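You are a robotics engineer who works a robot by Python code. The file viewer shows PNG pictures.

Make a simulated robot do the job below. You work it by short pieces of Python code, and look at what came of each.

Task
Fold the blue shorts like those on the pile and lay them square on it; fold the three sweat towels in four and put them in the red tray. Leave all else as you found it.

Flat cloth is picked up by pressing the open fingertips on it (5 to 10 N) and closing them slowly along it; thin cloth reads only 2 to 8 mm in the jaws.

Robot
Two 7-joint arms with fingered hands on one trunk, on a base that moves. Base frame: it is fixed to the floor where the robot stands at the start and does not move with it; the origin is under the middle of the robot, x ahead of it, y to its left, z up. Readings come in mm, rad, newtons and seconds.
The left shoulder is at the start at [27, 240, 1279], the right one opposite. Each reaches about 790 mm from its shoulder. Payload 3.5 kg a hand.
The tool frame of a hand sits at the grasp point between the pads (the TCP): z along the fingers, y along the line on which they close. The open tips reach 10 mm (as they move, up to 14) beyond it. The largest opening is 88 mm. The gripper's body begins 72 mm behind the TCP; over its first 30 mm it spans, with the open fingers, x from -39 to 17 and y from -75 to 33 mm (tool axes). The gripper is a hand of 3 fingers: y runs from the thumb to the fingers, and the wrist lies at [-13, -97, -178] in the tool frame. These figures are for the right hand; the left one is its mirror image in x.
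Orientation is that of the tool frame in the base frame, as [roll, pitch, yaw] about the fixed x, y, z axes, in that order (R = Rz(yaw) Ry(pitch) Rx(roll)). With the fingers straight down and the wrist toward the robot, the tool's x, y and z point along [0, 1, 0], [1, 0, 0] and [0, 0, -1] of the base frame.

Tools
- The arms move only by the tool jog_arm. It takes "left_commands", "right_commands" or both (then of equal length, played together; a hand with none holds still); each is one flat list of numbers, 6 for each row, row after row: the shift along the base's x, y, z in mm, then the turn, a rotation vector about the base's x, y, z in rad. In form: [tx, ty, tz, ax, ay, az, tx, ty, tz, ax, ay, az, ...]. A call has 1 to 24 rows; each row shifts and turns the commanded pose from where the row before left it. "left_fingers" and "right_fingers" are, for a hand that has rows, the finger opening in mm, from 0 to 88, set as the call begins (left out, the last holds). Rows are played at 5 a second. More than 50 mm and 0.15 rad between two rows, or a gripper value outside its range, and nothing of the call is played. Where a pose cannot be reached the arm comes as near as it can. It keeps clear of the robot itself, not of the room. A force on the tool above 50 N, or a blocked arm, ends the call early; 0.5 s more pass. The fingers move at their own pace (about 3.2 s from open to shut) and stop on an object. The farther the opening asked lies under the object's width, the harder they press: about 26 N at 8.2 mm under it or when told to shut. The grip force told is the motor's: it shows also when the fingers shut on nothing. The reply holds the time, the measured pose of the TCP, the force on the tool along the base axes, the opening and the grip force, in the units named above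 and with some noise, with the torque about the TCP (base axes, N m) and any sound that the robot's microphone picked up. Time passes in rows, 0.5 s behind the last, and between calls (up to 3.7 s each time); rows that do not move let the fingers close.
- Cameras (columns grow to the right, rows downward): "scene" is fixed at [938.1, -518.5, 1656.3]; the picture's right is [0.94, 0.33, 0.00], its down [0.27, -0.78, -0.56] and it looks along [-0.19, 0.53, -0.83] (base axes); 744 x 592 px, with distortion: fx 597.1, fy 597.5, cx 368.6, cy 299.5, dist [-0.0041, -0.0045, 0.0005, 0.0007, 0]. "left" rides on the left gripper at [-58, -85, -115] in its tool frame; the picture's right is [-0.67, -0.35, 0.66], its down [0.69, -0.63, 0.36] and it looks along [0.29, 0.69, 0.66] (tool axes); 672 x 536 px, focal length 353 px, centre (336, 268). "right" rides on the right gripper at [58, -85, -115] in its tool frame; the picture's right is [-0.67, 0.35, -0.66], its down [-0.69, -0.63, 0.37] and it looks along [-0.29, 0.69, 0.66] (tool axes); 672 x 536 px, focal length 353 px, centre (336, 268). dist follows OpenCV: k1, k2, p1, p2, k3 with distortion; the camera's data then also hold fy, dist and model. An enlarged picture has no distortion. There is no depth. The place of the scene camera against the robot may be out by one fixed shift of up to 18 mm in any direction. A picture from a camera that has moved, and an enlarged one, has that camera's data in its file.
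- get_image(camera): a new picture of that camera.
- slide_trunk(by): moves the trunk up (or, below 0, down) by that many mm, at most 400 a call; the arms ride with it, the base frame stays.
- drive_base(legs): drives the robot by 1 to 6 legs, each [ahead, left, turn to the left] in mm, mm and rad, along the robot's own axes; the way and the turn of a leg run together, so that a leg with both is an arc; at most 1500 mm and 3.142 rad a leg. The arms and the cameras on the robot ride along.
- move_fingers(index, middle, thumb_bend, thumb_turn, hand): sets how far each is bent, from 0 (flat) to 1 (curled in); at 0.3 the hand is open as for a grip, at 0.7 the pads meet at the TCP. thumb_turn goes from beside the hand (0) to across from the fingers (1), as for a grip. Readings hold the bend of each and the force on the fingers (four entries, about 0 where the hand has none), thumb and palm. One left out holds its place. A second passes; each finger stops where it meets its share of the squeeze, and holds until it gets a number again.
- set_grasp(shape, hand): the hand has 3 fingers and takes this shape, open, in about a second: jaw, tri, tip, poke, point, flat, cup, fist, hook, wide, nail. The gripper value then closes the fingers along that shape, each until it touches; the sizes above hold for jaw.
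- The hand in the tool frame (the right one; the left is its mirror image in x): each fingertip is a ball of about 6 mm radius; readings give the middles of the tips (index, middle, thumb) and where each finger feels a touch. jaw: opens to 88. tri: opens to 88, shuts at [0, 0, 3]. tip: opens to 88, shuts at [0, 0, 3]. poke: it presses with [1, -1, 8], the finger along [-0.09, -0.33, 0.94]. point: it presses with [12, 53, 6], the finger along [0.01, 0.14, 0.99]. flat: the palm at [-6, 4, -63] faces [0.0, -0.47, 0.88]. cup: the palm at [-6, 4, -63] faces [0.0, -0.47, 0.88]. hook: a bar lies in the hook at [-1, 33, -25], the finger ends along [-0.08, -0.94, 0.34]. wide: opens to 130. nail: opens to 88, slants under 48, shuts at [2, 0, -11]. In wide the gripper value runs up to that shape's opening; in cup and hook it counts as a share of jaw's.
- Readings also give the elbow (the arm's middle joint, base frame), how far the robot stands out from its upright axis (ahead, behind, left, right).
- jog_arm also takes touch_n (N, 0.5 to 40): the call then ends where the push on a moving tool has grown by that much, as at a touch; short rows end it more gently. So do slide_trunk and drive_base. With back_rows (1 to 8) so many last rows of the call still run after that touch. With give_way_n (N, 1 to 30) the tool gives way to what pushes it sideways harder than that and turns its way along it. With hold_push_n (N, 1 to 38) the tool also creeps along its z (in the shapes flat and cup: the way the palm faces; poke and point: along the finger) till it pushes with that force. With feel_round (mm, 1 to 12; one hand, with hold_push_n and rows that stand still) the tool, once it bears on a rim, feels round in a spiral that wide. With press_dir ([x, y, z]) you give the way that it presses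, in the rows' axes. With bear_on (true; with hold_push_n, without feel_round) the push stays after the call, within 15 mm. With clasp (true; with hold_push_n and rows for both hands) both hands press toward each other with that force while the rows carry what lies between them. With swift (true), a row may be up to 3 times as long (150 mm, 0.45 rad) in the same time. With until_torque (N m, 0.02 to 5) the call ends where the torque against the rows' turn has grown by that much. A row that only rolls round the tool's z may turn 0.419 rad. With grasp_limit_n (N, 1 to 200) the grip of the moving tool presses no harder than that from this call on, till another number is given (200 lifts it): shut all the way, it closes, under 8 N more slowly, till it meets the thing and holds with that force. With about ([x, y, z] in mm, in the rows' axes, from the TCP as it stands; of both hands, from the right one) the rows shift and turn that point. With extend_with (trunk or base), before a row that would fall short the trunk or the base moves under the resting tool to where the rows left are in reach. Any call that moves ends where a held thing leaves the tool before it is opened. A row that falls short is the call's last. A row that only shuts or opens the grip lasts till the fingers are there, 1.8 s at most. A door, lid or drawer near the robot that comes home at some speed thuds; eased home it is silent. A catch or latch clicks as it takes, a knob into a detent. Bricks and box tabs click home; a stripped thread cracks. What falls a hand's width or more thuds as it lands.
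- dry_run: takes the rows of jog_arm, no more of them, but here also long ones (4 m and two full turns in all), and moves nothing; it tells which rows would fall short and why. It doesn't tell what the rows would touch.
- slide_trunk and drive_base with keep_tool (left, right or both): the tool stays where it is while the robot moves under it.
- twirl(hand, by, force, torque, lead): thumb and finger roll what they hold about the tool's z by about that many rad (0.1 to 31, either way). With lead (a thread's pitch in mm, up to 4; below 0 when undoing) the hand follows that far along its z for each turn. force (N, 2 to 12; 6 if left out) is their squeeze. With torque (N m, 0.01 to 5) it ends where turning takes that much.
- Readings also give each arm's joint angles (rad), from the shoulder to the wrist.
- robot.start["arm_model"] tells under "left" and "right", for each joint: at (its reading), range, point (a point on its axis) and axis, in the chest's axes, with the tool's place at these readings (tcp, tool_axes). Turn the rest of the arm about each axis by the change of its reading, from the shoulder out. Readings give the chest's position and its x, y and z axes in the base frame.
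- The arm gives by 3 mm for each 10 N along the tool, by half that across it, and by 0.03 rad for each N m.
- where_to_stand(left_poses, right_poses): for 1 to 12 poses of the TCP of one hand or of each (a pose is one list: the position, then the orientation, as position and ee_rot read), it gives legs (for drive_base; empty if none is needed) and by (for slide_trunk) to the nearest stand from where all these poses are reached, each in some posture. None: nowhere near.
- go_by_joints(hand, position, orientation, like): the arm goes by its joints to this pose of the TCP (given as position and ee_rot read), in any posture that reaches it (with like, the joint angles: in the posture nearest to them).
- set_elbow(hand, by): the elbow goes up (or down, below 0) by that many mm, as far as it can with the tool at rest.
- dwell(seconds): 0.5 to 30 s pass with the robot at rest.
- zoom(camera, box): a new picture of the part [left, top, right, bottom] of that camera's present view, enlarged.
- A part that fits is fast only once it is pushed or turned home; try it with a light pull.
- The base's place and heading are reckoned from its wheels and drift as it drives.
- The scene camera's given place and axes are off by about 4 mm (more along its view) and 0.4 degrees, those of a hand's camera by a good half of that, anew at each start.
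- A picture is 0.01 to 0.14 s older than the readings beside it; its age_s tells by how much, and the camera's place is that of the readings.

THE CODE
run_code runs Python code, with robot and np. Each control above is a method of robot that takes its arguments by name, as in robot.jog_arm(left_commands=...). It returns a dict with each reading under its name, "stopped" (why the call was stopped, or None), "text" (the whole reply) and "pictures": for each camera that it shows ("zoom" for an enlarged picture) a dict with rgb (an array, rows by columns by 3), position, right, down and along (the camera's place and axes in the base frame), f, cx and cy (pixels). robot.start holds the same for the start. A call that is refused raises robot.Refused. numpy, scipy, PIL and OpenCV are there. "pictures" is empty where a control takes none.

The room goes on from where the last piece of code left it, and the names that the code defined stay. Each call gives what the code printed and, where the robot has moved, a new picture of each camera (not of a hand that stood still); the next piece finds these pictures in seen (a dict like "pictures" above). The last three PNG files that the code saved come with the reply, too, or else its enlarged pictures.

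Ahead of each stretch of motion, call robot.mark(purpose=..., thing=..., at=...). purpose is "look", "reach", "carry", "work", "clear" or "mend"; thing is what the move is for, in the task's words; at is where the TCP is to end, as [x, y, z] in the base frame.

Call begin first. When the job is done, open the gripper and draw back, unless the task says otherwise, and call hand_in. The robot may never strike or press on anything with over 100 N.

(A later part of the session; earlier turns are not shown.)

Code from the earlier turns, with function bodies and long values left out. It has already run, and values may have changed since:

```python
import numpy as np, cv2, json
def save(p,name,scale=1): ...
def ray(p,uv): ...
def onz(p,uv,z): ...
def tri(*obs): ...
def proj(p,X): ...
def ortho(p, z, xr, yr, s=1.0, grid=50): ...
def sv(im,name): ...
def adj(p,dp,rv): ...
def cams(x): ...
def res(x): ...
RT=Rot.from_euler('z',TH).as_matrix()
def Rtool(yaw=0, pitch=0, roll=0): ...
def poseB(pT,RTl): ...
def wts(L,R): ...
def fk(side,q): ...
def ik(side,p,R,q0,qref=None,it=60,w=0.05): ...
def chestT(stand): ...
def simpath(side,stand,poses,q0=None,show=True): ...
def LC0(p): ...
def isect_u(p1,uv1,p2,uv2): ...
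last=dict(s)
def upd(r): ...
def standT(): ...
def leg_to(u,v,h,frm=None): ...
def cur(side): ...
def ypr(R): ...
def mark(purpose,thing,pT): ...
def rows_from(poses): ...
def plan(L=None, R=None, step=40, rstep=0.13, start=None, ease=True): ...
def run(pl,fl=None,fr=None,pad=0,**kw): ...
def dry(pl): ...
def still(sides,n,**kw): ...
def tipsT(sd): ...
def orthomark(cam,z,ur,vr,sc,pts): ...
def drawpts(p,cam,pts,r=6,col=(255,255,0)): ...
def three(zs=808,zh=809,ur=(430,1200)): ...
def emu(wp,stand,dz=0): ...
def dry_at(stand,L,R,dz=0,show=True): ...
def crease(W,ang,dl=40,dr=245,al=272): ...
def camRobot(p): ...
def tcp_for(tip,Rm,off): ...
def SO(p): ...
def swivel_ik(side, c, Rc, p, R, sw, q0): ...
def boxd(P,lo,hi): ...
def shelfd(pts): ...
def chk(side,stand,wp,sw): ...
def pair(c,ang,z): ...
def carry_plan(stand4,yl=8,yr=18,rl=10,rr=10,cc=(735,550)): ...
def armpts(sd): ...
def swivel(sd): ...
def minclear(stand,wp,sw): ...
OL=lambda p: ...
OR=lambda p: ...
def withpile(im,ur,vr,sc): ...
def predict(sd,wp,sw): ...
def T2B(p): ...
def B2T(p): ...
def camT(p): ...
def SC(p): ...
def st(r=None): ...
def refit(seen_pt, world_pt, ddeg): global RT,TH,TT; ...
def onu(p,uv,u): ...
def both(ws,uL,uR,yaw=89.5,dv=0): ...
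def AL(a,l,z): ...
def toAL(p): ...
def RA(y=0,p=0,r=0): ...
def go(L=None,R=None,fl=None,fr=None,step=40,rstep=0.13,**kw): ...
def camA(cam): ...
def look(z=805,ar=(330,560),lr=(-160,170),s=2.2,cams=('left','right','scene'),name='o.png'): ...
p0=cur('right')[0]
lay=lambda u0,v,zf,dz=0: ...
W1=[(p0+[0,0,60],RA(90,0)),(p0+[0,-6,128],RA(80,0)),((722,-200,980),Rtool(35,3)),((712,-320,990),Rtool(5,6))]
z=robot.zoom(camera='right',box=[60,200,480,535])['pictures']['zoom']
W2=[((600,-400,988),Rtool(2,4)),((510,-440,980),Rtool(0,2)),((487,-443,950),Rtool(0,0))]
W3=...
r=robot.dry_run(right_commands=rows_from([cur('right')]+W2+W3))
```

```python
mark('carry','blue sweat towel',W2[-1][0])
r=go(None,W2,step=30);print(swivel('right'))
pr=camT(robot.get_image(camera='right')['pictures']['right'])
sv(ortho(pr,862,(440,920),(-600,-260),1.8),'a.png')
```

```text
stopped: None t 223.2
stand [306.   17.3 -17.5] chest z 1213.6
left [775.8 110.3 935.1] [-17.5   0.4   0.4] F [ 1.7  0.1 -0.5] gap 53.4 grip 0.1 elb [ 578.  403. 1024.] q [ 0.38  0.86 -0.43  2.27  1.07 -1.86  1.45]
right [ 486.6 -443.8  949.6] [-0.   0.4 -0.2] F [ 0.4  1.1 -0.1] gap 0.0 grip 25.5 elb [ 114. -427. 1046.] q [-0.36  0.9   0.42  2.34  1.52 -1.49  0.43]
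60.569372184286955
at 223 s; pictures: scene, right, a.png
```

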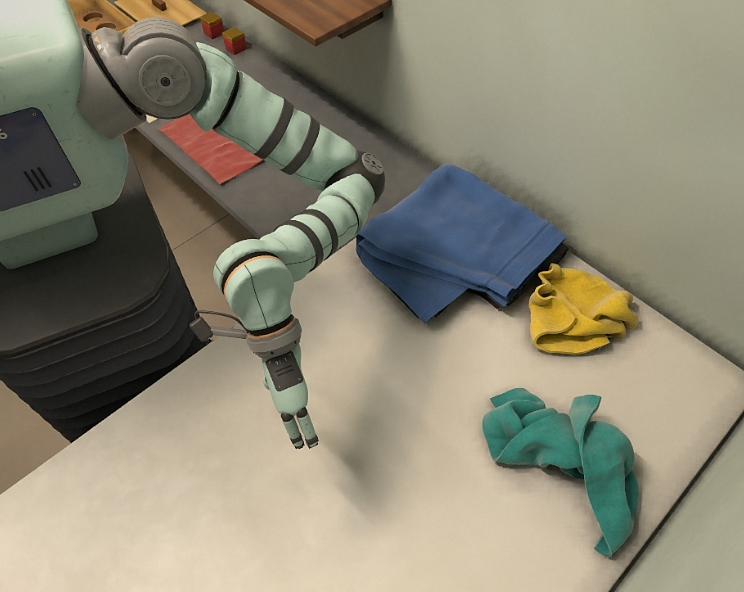

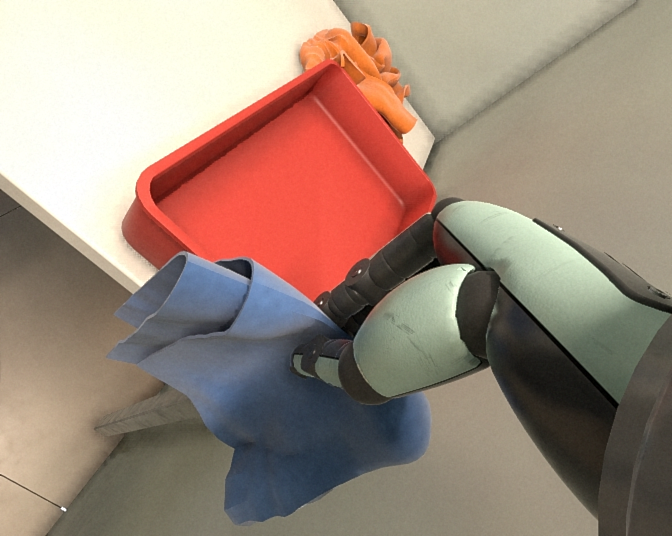

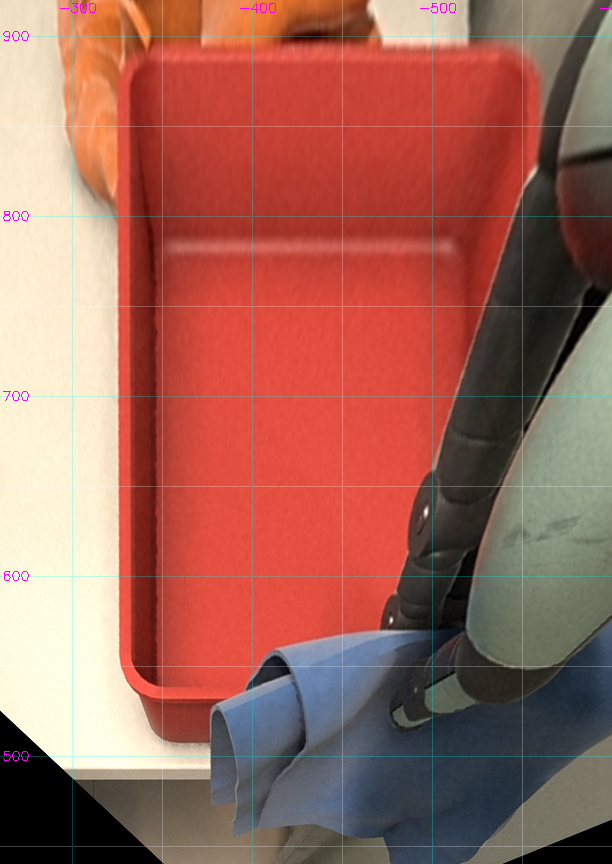

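```python
W3=[((u,-441,z),Rtool(0,p)) for u,z,p in [(470,925,0),(480,902,0),(510,892,0),(548,887,0),(588,866,0),(628,841,0),(685,830,1),(800,827,3)]]
mark('carry','blue sweat towel',W3[-1][0])
r=go(None,W3,step=24);print(swivel('right'))
pr=camT(robot.get_image(camera='right')['pictures']['right'])
sv(ortho(pr,811,(640,920),(-580,-300),2.5),'a.png')
```

```text
stopped: None t 227.3
stand [306.   17.3 -17.5] chest z 1214.0
left [776.  110.9 935. ] [-17.5   0.4   0.4] F [ 1.1  0.1 -0.5] gap 53.4 grip 0.1 elb [ 578.  404. 1025.] q [ 0.38  0.86 -0.43  2.27  1.06 -1.86  1.46]
right [ 800.2 -440.3  826.8] [-0.2  2.5 -0.1] F [-1.   1.6  0.3] gap 0.0 grip 26.3 elb [ 414. -384. 1000.] q [ 0.63  0.47 -0.14  1.16  0.97 -1.16  0.1 ]
32.65853213403941
at 227 s; pictures: scene, right, a.png
```

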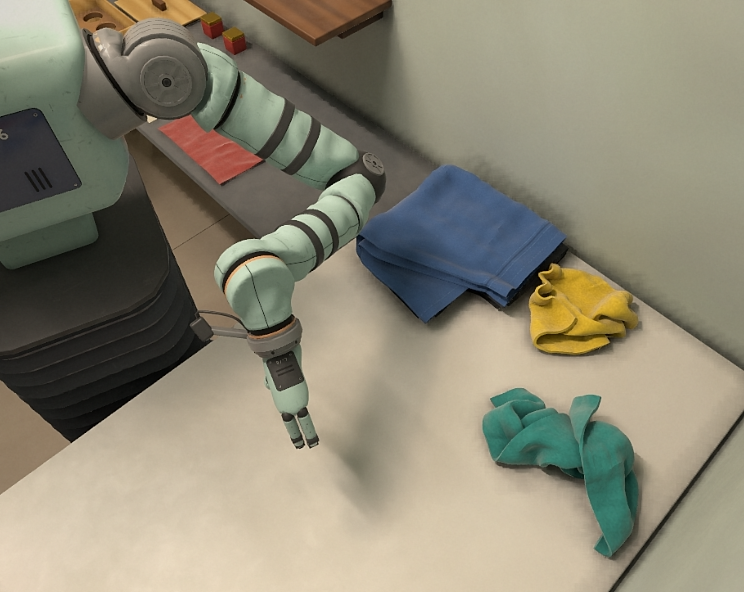

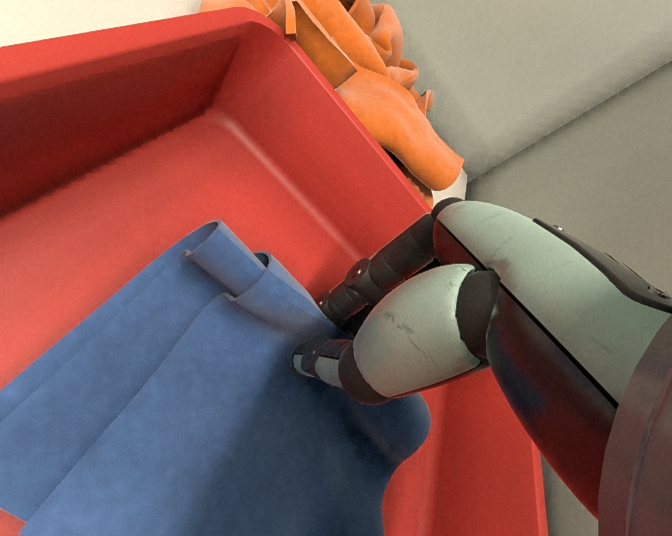

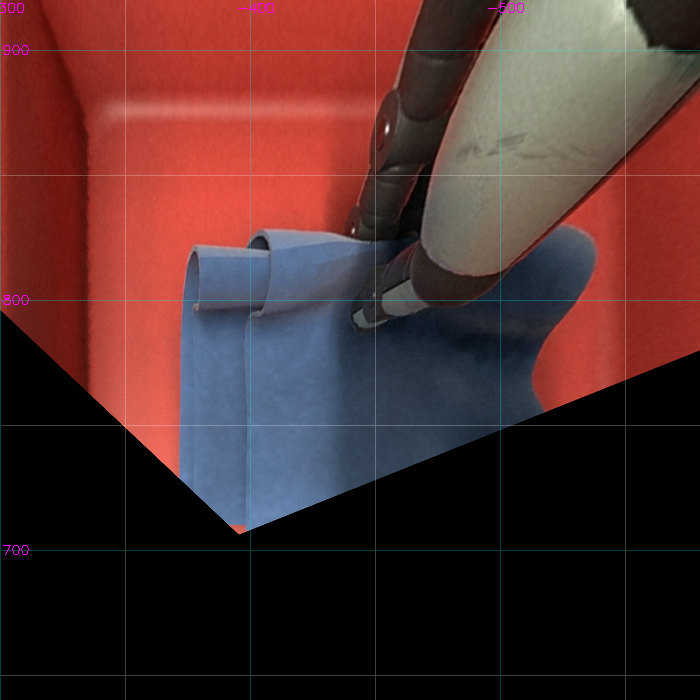

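```python
mark('carry','blue sweat towel',(834,-441,823))
r=go(None,[((834,-441,823),Rtool(0,1))],step=15)
mark('clear','blue sweat towel',(760,-425,930))
r=upd(robot.jog_arm(right_commands=[0.]*6*4,right_fingers=28));st(r)
p=robot.get_image(camera='right')['pictures']['right'];save(p,'a.png')
r=go(None,[((833,-441,862),Rtool(0,3)),((812,-438,900),Rtool(0,4)),((745,-425,935),Rtool(-3,4))],step=25)
pr=camT(robot.get_image(camera='right')['pictures']['right'])
sv(ortho(pr,811,(640,920),(-580,-300),2.5),'b.png')
```

```text
stopped: None t 228.6
stand [306.   17.3 -17.5] chest z 1214.0
left [775.7 111.  935.2] [-17.4   0.4   0.4] F [ 1.5  0.2 -0.7] gap 53.4 grip 0.1 elb [ 578.  404. 1025.] q [ 0.38  0.86 -0.43  2.27  1.06 -1.86  1.46]
right [ 834.3 -440.7  823.1] [0.1 1.3 0.1] F [-0.9  0.8  2.5] gap 0.0 grip 26.2 elb [ 456. -375. 1026.] q [ 0.78  0.43 -0.16  0.9   0.97 -1.08 -0.  ]
stopped: None t 230.3
stand [306.   17.3 -17.5] chest z 1214.0
left [775.9 110.9 935.1] [-17.5   0.4   0.4] F [ 1.6 -0.  -0.7] gap 53.4 grip 0.0 elb [ 578.  404. 1025.] q [ 0.38  0.86 -0.43  2.27  1.06 -1.86  1.46]
right [ 834.  -441.   822.9] [0.1 1.4 0.1] F [-0.3  0.8  1.9] gap 28.4 grip 0.1 elb [ 455. -375. 1025.] q [ 0.78  0.43 -0.16  0.91  0.98 -1.08 -0.  ]
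stopped: None t 232.3
stand [306.1  17.3 -17.5] chest z 1213.2
left [775.9 110.8 935.2] [-17.4   0.4   0.4] F [ 1.3 -0.1 -0.9] gap 53.4 grip 0.1 elb [ 578.  404. 1024.] q [ 0.38  0.86 -0.43  2.27  1.07 -1.87  1.46]
right [ 744.2 -425.3  935.4] [-3.1  4.  -0.1] F [0.7 0.7 0.1] gap 28.4 grip 0.1 elb [ 370. -408.  994.] q [ 0.5   0.57 -0.04  1.71  1.1  -1.6   0.5 ]
at 232 s; pictures: scene, right, a.png, b.png
```

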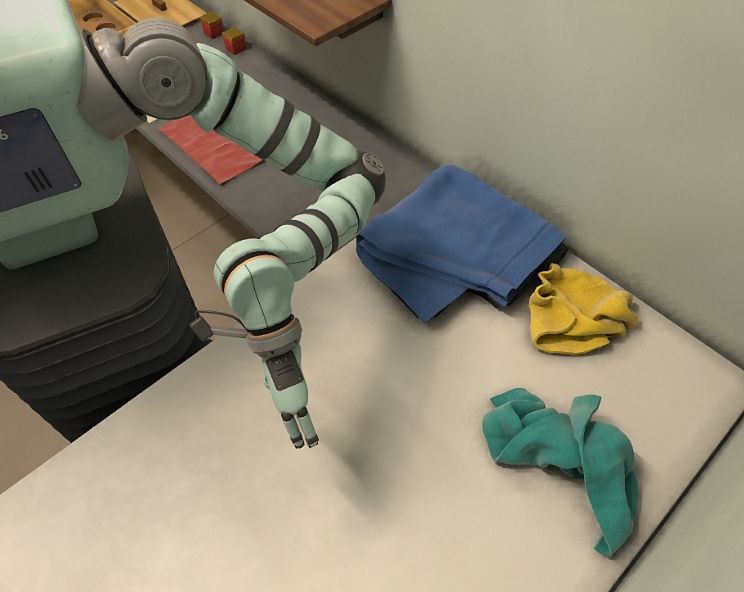

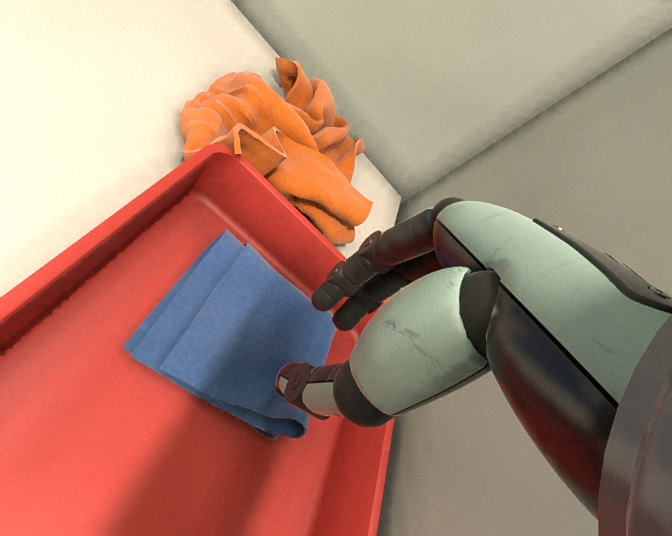

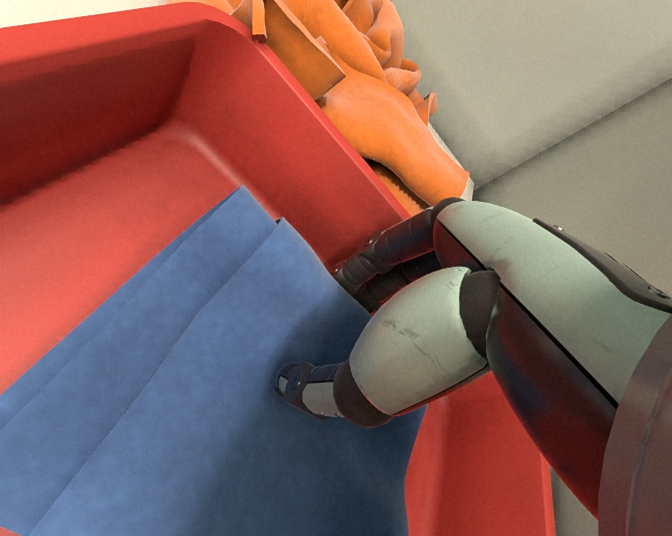

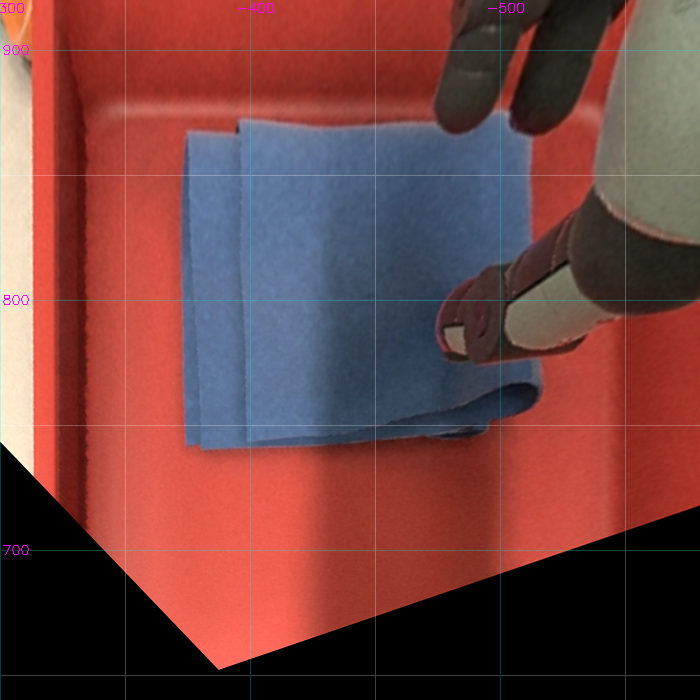

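```python
L_=[(AL(425,150,935),RA(0,0)),(AL(430,95,930),RA(0,0))]
R_=[((712,-310,945),Rtool(-10,2)),(AL(430,-95,930),RA(0,0))]
mark('reach','red sweat towel',(198,450,930))
r=go(L_,R_,fl=54,fr=54,step=45)
lg=leg_to(102,18,90);print(lg)
r=upd(robot.drive_base(legs=[lg]));st(r)
```

```text
stopped: None t 234.8
stand [306.   17.3 -17.5] chest z 1213.1
left [744.9 -20.1 930.5] [-17.5   0.1  -0.1] F [ 0.9 -0.   1.1] gap 52.5 grip 0.0 elb [612. 279. 988.] q [ 0.61  0.48 -0.69  2.14  0.99 -2.2   1.74]
right [ 688.9 -202.5  929.6] [-17.3  -0.1   0.1] F [-0.   0.5  0.2] gap 53.9 grip 0.1 elb [ 385. -298.  943.] q [ 0.45  0.21 -0.48  2.12  0.8  -2.25  1.44]
[-190.79474220617521, 141.07048115979995, 1.8754317312739899]
stopped: None t 239.7
stand [107.1  20.6  88.1] chest z 1213.1
left [ 19.8 454.1 930.3] [88.   0.1 -0.2] F [ 0.   1.3 -0.9] gap 52.5 grip 0.1 elb [-233.  247.  988.] q [ 0.61  0.48 -0.69  2.13  1.   -2.19  1.74]
right [210.2 448.4 929.9] [88.2 -0.1  0.1] F [-1.2 -0.5  0.2] gap 53.9 grip 0.1 elb [383. 182. 943.] q [ 0.45  0.21 -0.48  2.12  0.8  -2.25  1.44]
at 240 s; pictures: scene, right, left
```

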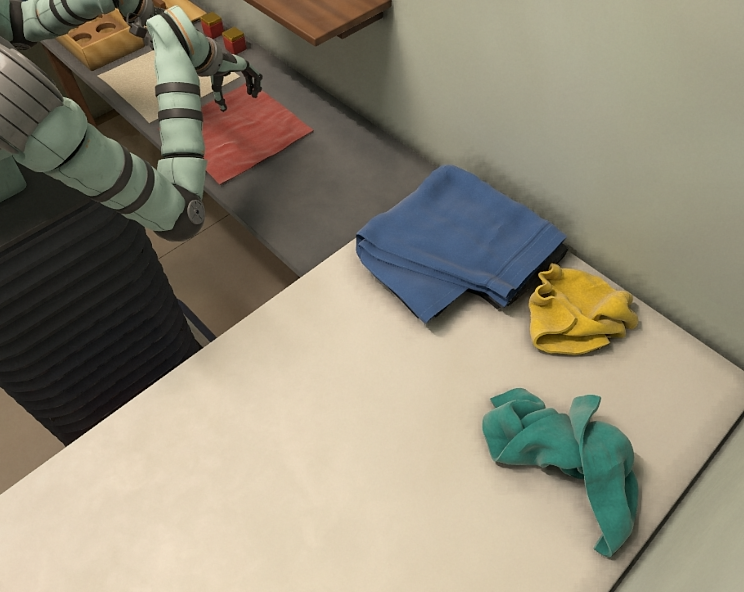

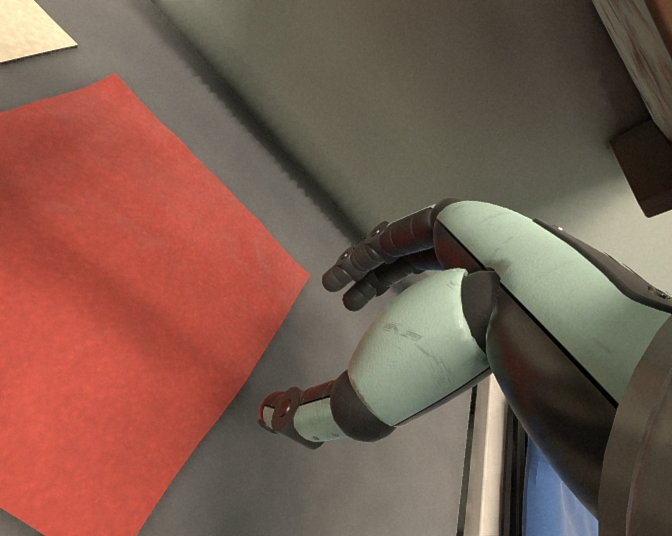

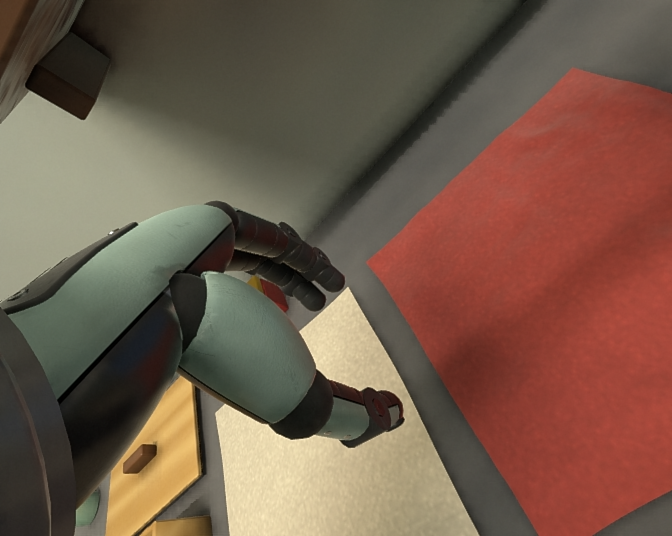

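```python
pr=camT(seen['right']);pl_=camT(seen['left'])
print('far left',tri((pr,(115,74)),(pl_,(367,262))),onz(pr,(115,74),783),onz(pl_,(367,262),783))
print('far right',tri((pr,(310,276)),(pl_,(574,67))),onz(pr,(310,276),783),onz(pl_,(574,67),783))
print('beige far right',tri((pr,(77,45)),(pl_,(348,287))))
print('near edge',onz(pr,(0,508),783),onz(pr,(46,535),783),onz(pl_,(598,535),783),onz(pl_,(671,490),783))
print('sides',onz(pr,(138,535),783),onz(pl_,(537,535),783))
sv(np.hstack([ortho(pl_,783,(-60,260),(320,650),1.6),ortho(pr,783,(-60,260),(320,650),1.6)]),'a.png')
```

```text
far left (array([  6.5, 612.3, 788.9]), [0.5, 0.5]) [  3.4155212  617.26874175 783.        ] [  4.88061637 618.63909563 783.        ]
far right (array([250.7, 605.7, 777.9]), [0.5, 0.5]) [248.63275883 600.46496859 783.        ] [247.57687799 601.9062512  783.        ]
beige far right (array([-28.4, 613.9, 781.4]), [0.7, 0.7])
near edge [168.09403653 352.88046078 783.        ] [193.60689714 351.12713055 783.        ] [ 18.18412117 361.81715171 783.        ] [ 60.69139325 362.09850839 783.        ]
sides [235.05149623 366.43735877 783.        ] [ -9.38752938 374.252185   783.        ]
at 240 s; pictures: a.png
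```

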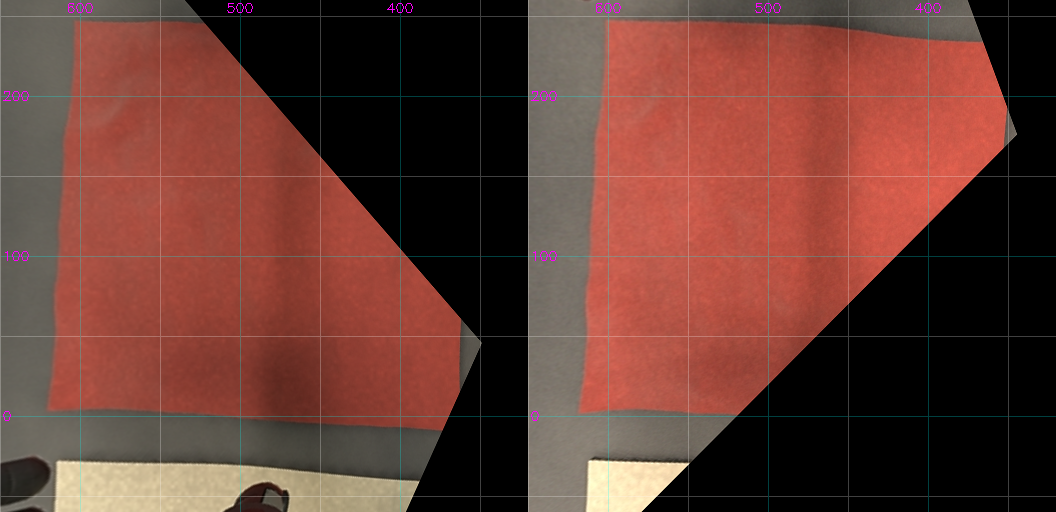

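```python
refit((119.3,482),(102,483.5),-2.6);print(standT())
L_=[((5,485,860),Rtool(89.3,0)),((5,498,815),Rtool(89.3,0)),((5,498,795),Rtool(89.3,0))]
R_=[((199,482,860),Rtool(89.3,0)),((199,495,815),Rtool(89.3,0)),((199,495,795),Rtool(89.3,0))]
mark('reach','red sweat towel',R_[-1][0])
r=go(L_,R_,step=24)
S=['left','right']
mark('work','red sweat towel',(199,495,790))
r=still(S,5,hold_push_n=8);st(r)
if not r['stopped']:
    r=still(S,11,hold_push_n=8,left_fingers=0,right_fingers=0);st(r)
look(783,(320,620),(-140,170),1.6)
```

```text
(np.float64(110.78392139501985), np.float64(21.982157915341823), np.float64(90.68450289618485))
stopped: None t 241.8
stand [110.8  22.1  90.7] chest z 1213.5
left [  5.3 497.6 795. ] [89.1  0.   0.3] F [ 0.5  0.3 -1.8] gap 52.5 grip 0.0 elb [-237.  226.  982.] q [ 0.59  0.48 -0.88  1.69  0.59 -1.51  1.48]
right [199.7 494.9 794.8] [89.3 -0.1 -0. ] F [-0.3  0.1  1.9] gap 53.9 grip 0.0 elb [416. 195. 951.] q [ 0.45  0.35 -0.69  1.7   0.48 -1.57  1.34]
stopped: None t 243.3
stand [110.8  22.1  90.7] chest z 1213.7
left [  5.7 498.1 790.6] [89.2  0.2  0.2] F [-1.1  0.8 11.1] gap 55.7 grip 0.1 elb [-235.  226.  982.] q [ 0.59  0.47 -0.89  1.66  0.57 -1.48  1.48]
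right [199.7 495.1 790.6] [89.3  0.3 -0. ] F [-0.  -1.  11.6] gap 53.9 grip 0.0 elb [415. 196. 951.] q [ 0.45  0.34 -0.7   1.68  0.46 -1.54  1.34]
stopped: stopped in row 1 (right hand): the held thing left the tool; the commanded pose is now the measured one t 245.9
stand [110.8  22.   90.7] chest z 1213.5
left [  5.9 499.8 790.4] [89.3  0.3  0.1] F [1.  1.3 2.5] gap 8.4 grip 25.9 elb [-235.  226.  981.] q [ 0.59  0.47 -0.88  1.66  0.57 -1.48  1.48]
right [199.6 494.6 790.6] [89.4  0.   0.1] F [-2.7  0.5  5.8] gap 6.4 grip 0.1 elb [416. 195. 950.] q [ 0.45  0.34 -0.69  1.69  0.47 -1.55  1.34]
at 246 s; pictures: scene, right, left, o.png
```

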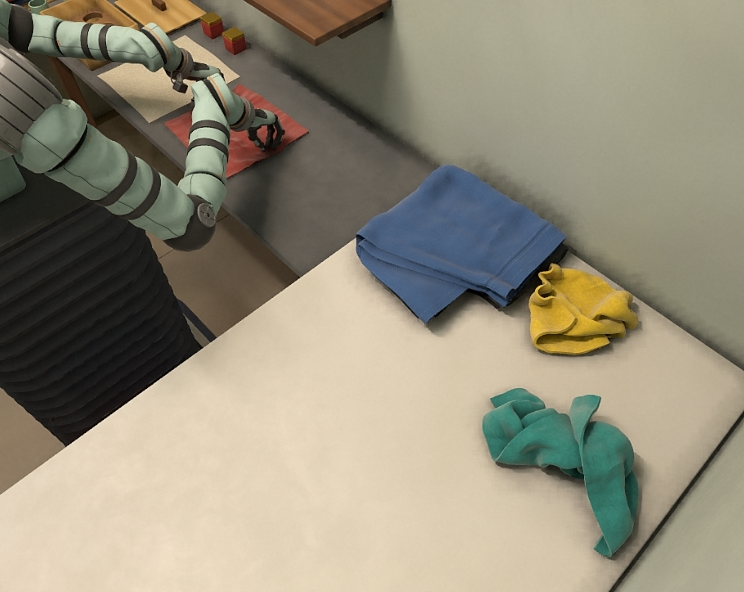

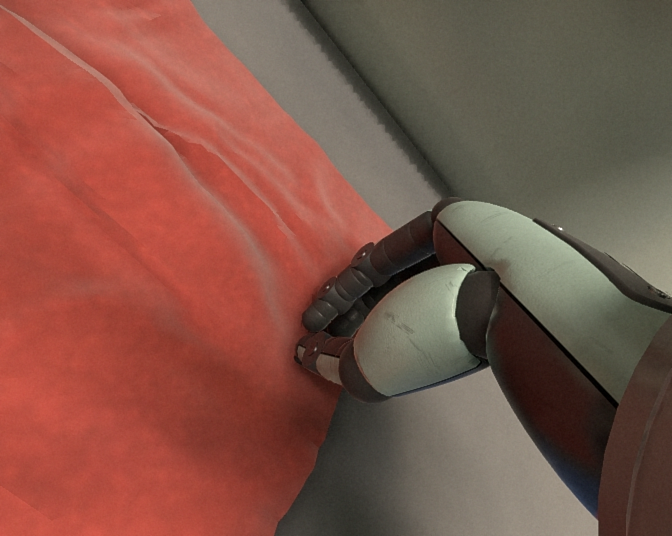

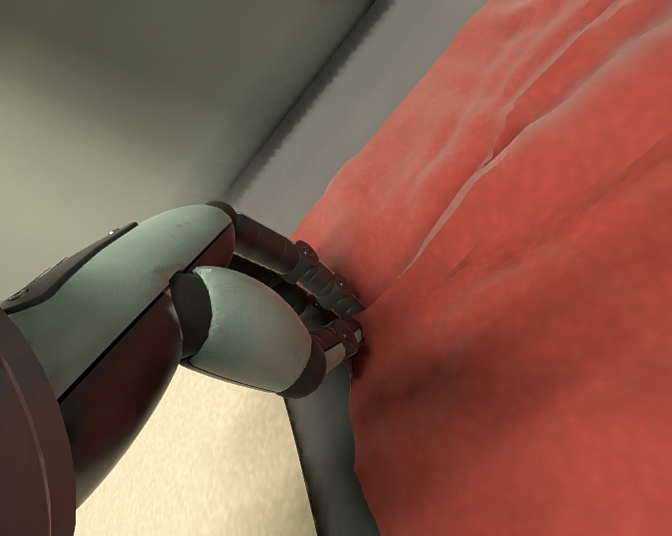

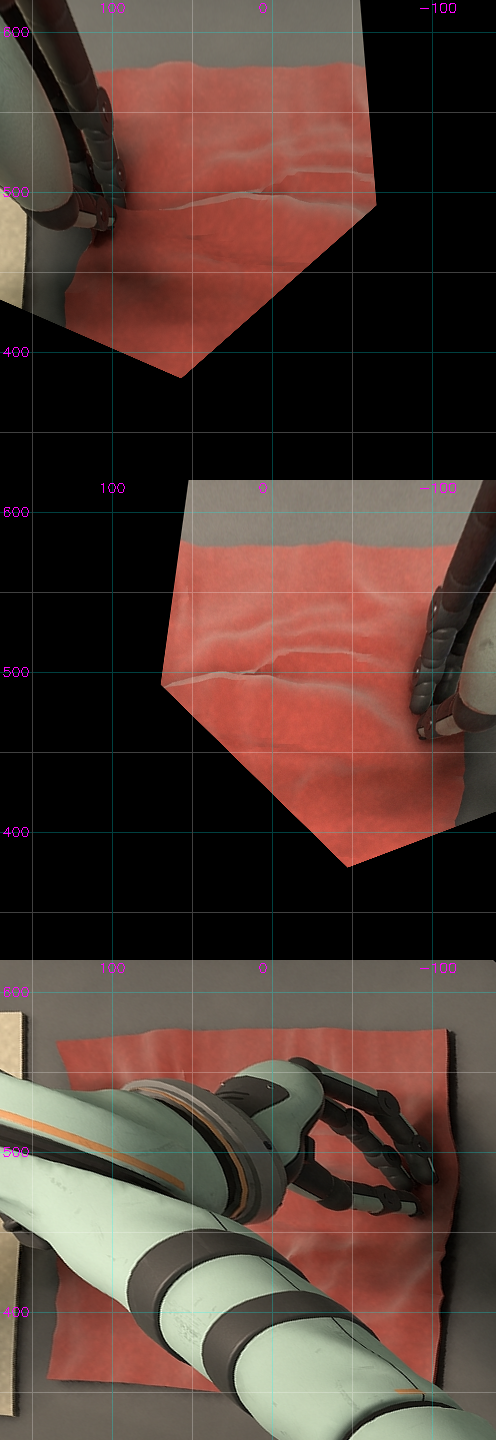

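```python
print(tipsT('left').round(1),tipsT('right').round(1))
print([k for k in last.keys()])
z=robot.zoom(camera='scene',box=[215,85,325,175])['pictures']['zoom'];save(z,'a.png',1.3)
z=robot.zoom(camera='right',box=[200,220,420,420])['pictures']['zoom'];save(z,'b.png',1.2)
z=robot.zoom(camera='left',box=[260,220,480,420])['pictures']['zoom'];save(z,'c.png',1.2)
print(r['text'])
```

```text
[[ 12.7 508.2 788.1]
 [ -2.6 507.2 790.3]
 [  7.3 499.8 792.5]] [[193.3 501.9 787.4]
 [209.4 505.9 788. ]
 [199.3 488.3 787.9]]
['stopped', 'text', 't', 'left_position', 'left_ee_rot', 'left_ft_force', 'left_ft_torque', 'left_finger_gap', 'left_grip_force', 'left_shape', 'left_bend', 'left_finger forces', 'left_fingertips', 'left_joint angles', 'left_elbow', 'right_position', 'right_ee_rot', 'right_ft_force', 'right_ft_torque', 'right_finger_gap', 'right_grip_force', 'right_shape', 'right_bend', 'right_finger forces', 'right_fingertips', 'right_joint angles', 'right_elbow', 'trunk travel left (down, up)', 'robot x, y, heading', 'stands out', 'chest position', 'chest axes', 'pictures', 'arm_model', "left joints allow a turn about the tool's z of", "right joints allow a turn about the tool's z of", 'left_mean force', 'right_mean force', 'left hand out of reach, approached as far as the arm can', 'stopped in row 1 (right hand)', 'cut short']
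t: 245.9
left_position: [248.7, 438.9, 790.4]
left_ee_rot: [3.136, -0.002, 2.623]
left_ft_force: [1.5, 0.6, 2.5]
left_ft_torque: [-0.01, -0.18, 0.09]
left_finger_gap: 8.4
left_grip_force: 25.9
left_shape: jaw
left_bend: [0.69, 0.71, 0.69, 1.0]
left_finger forces: [0.0, 0.0, 0.0, 0.1, 0.0, 0.0]
left_fingertips: [[-6.7, 8.5, 2.3], [8.6, 7.3, 0.2], [-1.4, 0.1, -2.1]]
left_joint angles: [0.592, 0.471, -0.883, 1.665, 0.567, -1.482, 1.477]
left_elbow: [-95.0, 316.0, 981.0]
right_position: [415.7, 340.5, 790.6]
right_ee_rot: [-3.142, -0.002, 2.625]
right_ft_force: [-2.1, 1.7, 5.8]
right_ft_torque: [0.05, 0.0, -0.43]
right_finger_gap: 6.4
right_grip_force: 0.1
right_shape: jaw
right_bend: [0.7, 0.65, 0.69, 1.0]
right_finger forces: [0.0, 0.0, 0.1, 0.0, 0.0, 0.0]
right_fingertips: [[6.4, 7.2, 3.2], [-9.6, 11.4, 2.6], [0.3, -6.3, 2.7]]
right_joint angles: [0.449, 0.344, -0.691, 1.686, 0.468, -1.546, 1.337]
right_elbow: [460.0, -26.0, 950.0]
left joints allow a turn about the tool's z of: [2.618, -1.222]
right joints allow a turn about the tool's z of: [0.873, -2.793]
trunk travel left (down, up): [-289.0, 165.0]
robot x, y, heading: [109.0, -29.9, 1.077]
stands out: [520.0, 240.0, 410.0, 380.0]
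chest position: [100.1, -35.2, 1213.5]
chest axes: [[0.4745, 0.8771, -0.0752], [-0.8795, 0.4758, 0.0002], [0.036, 0.066, 0.9972]]
stopped in row 1 (right hand): the held thing left the tool; the commanded pose is now the measured one
at 246 s; pictures: a.png, b.png, c.png
```

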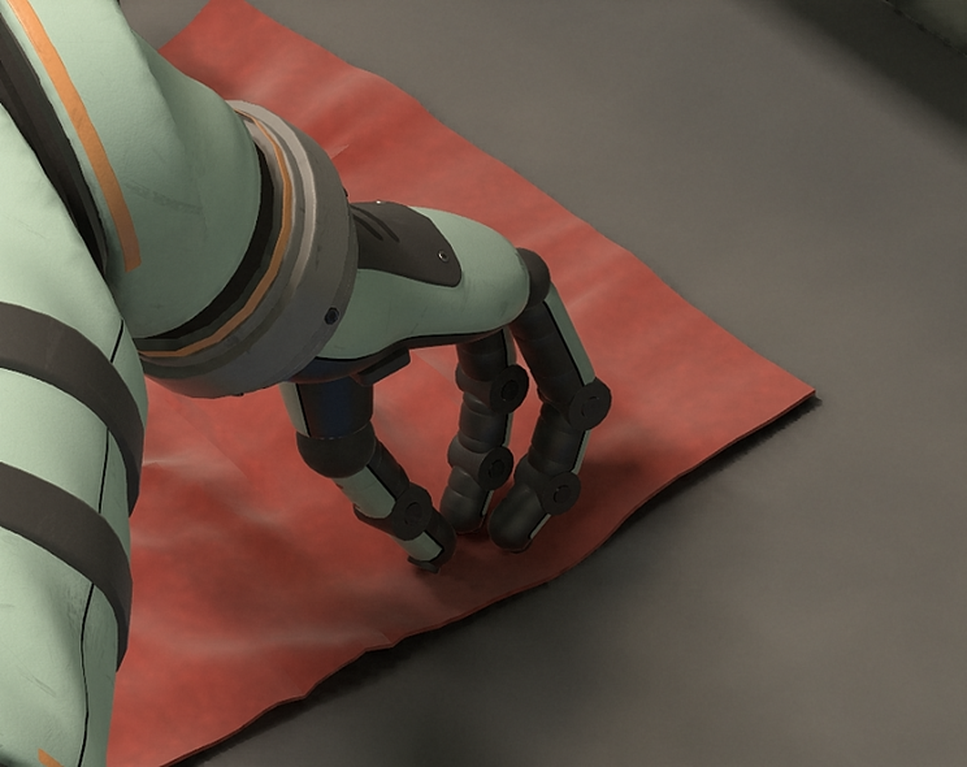

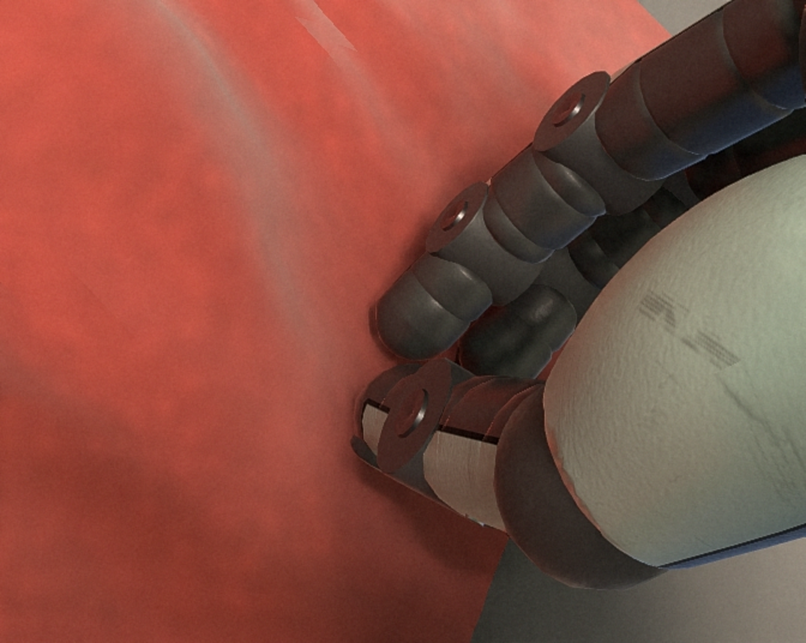

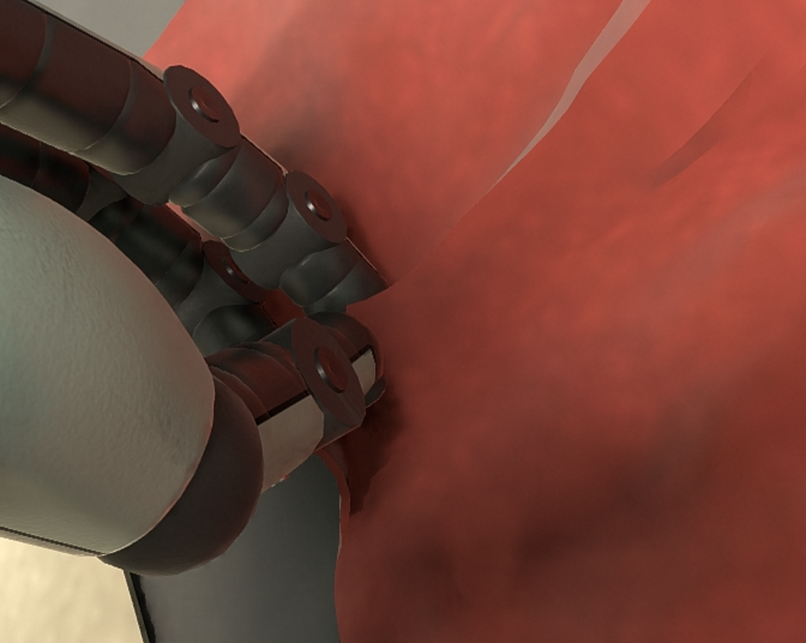

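```python
mark('mend','red sweat towel',(199,487,804))
r=upd(robot.jog_arm(left_commands=rows_from([cur('left'),((5.5,499,794),Rtool(89.3,0))])+[0.]*6,right_commands=rows_from([cur('right'),((199,494,797),Rtool(89.3,0))])+[0.]*6,left_fingers=54,right_fingers=54))
r=go([((5,492,801),Rtool(89.3,0)),((5,485,804),Rtool(89.3,0))],[((199,490,802),Rtool(89.3,0)),((199,487,804),Rtool(89.3,0))],step=4)
look(783,(320,620),(-140,170),1.6)
z=robot.zoom(camera='scene',box=[215,85,325,185])['pictures']['zoom'];save(z,'a.png',1.3)
```

```text
stopped: None t 248.5
stand [110.8  22.1  90.7] chest z 1213.5
left [  5.7 485.  803.9] [89.3 -0.2 -0.2] F [-0.6  0.8  1.1] gap 54.2 grip 0.2 elb [-241.  217.  978.] q [ 0.56  0.48 -0.86  1.76  0.6  -1.57  1.5 ]
right [199.4 487.2 803.5] [89.3 -0.1 -0. ] F [-1.9 -0.3  0.6] gap 54.5 grip 0.0 elb [416. 190. 948.] q [ 0.43  0.34 -0.67  1.75  0.49 -1.62  1.34]
at 248 s; pictures: scene, right, left, o.png, a.png
```

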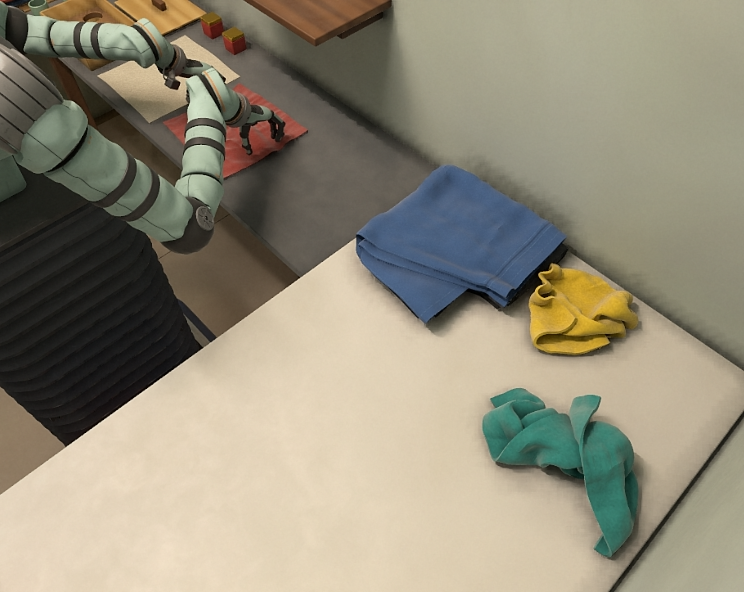

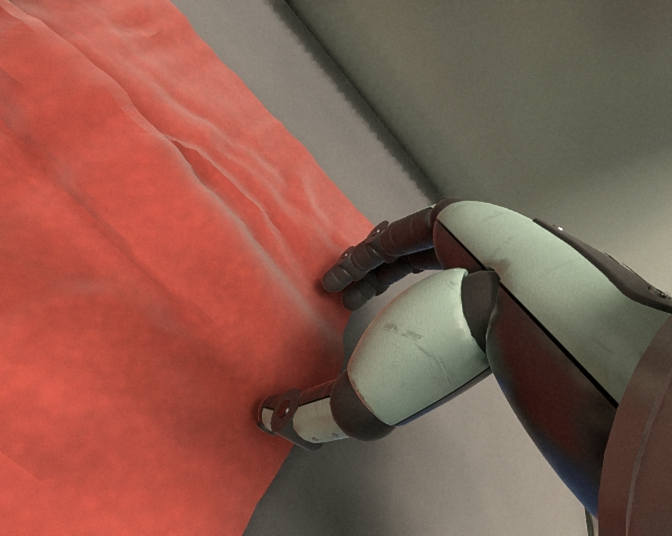

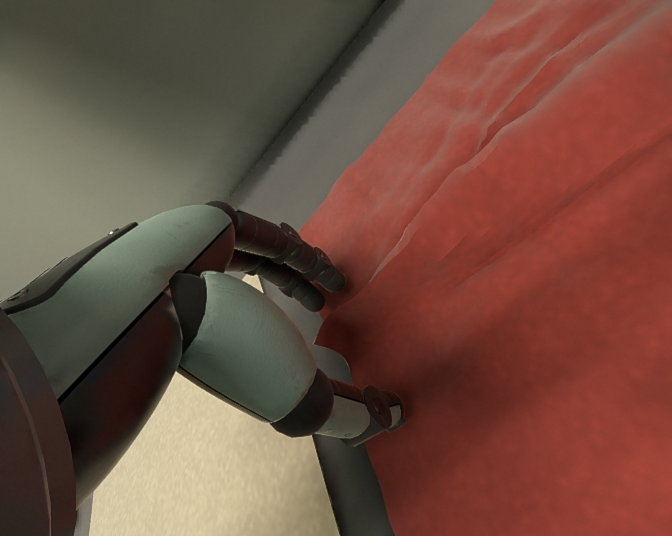

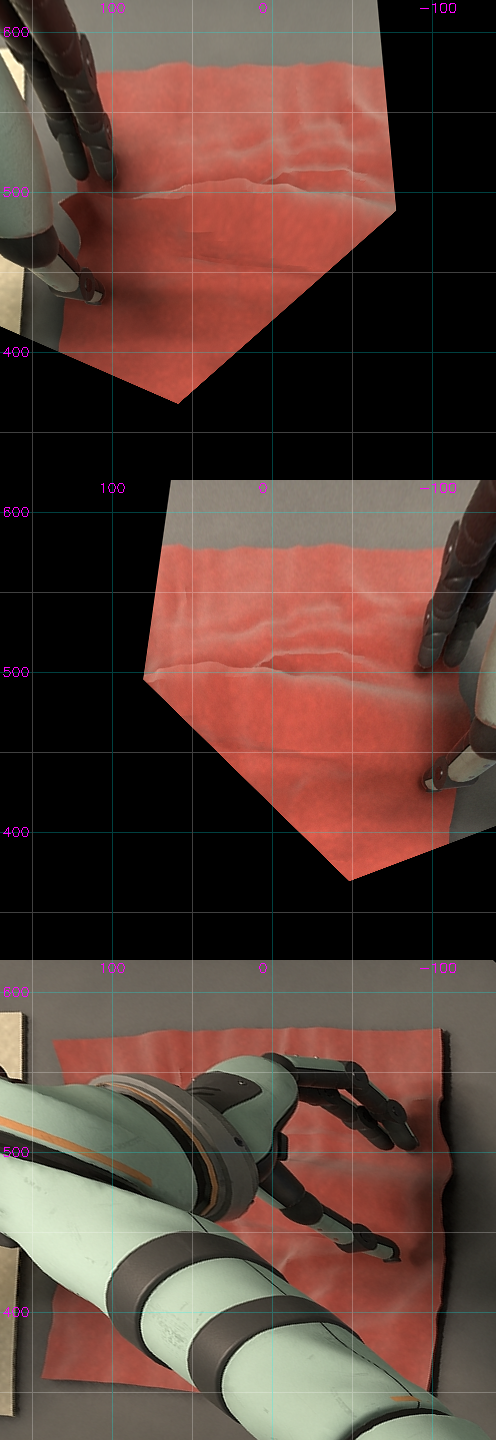

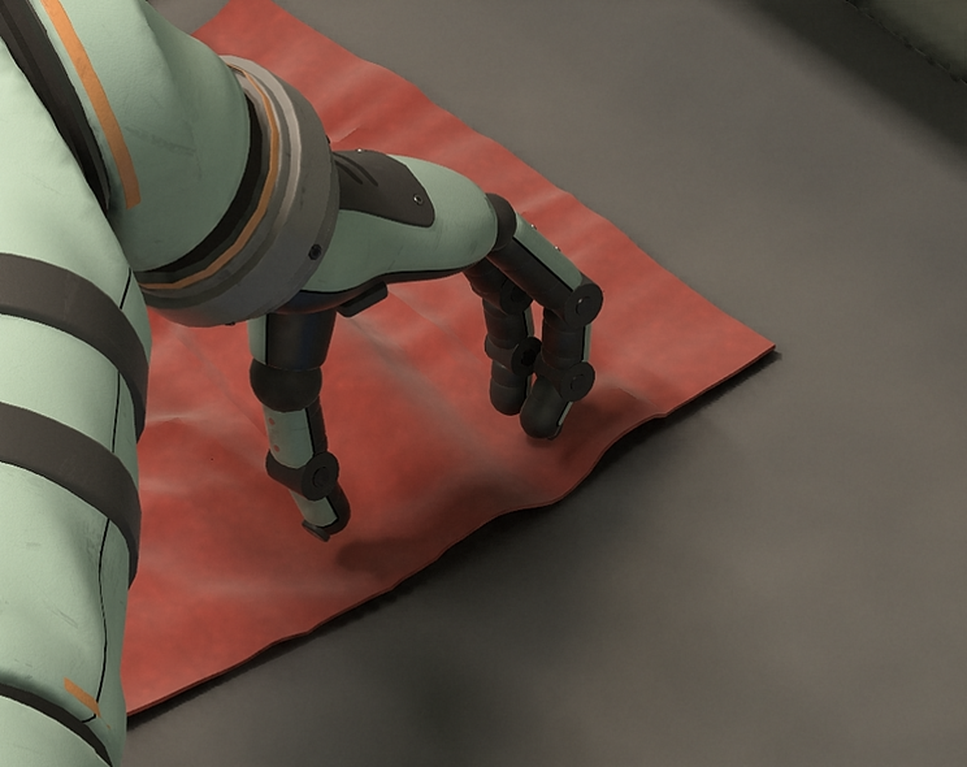

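```python
mark('work','red sweat towel',(199,508,790))
r=go([((6,486,794),Rtool(89.3,0))],[((198,484,794),Rtool(89.3,0))],fl=50,fr=50,step=6)
r=still(S,4,hold_push_n=9);st(r)
def pinned(sides,dirs,steps,push,nz=3):
    k={}
    for sd,d in zip(sides,dirs):
        db=RT@np.array(d,float);k[sd+'_commands']=[float(x) for s in steps for x in [*(db*s),0,0,0]]+[0.]*6*nz;k[sd+'_fingers']=0
    return upd(robot.jog_arm(**k,hold_push_n=push))
if not r['stopped']:
    r=pinned(S,[(0,1,0)]*2,[4.5,3,2.75,2.75,2.75,2.75,2.5,2,0.5],9);st(r)
print(tipsT('left').round(1),tipsT('right').round(1))
look(783,(320,620),(-140,170),1.6)
z=robot.zoom(camera='scene',box=[215,85,325,185])['pictures']['zoom'];save(z,'a.png',1.3)
```

```text
stopped: None t 249.5
stand [110.8  22.1  90.7] chest z 1213.5
left [  5.3 485.8 793.5] [89.3 -0.2 -0.2] F [ 1.3  0.3 -0.2] gap 49.9 grip 0.1 elb [-240.  216.  977.] q [ 0.56  0.48 -0.87  1.73  0.58 -1.53  1.49]
right [197.7 483.9 794.1] [89.3  0.2 -0.3] F [-0.6  0.8  0.3] gap 49.9 grip 0.1 elb [415. 187. 946.] q [ 0.42  0.34 -0.69  1.74  0.46 -1.59  1.35]
stopped: None t 250.8
stand [110.8  22.1  90.7] chest z 1213.6
left [  6.2 486.  790.4] [89.3  0.1 -0.2] F [ 0.5  1.  10.1] gap 50.5 grip 0.1 elb [-238.  216.  976.] q [ 0.56  0.48 -0.88  1.71  0.56 -1.51  1.49]
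right [198.1 484.1 790.9] [89.4  0.4 -0.3] F [-1.1  0.4  8.8] gap 49.9 grip 0.1 elb [415. 187. 946.] q [ 0.42  0.34 -0.69  1.72  0.44 -1.57  1.35]
stopped: None t 253.7
stand [110.7  21.8  90.7] chest z 1213.4
left [  6.4 507.6 789.8] [89.1 -0.1 -0.3] F [2.1 0.5 5.6] gap 5.2 grip 26.0 elb [-230.  230.  982.] q [ 0.61  0.46 -0.87  1.62  0.58 -1.46  1.44]
right [197.1 505.3 789.9] [89.4  0.2 -0.2] F [-1.3 -1.   6.2] gap 7.0 grip 25.7 elb [408. 203. 953.] q [ 0.48  0.32 -0.68  1.63  0.46 -1.52  1.32]
[[ 11.1 501.8 789.9]
 [ -2.1 502.4 789.3]
 [  5.6 490.4 787.9]] [[193.1 500.5 788.4]
 [205.4 504.7 788.6]
 [197.7 488.6 789.3]]
at 255 s; pictures: scene, right, left, o.png, a.png
```

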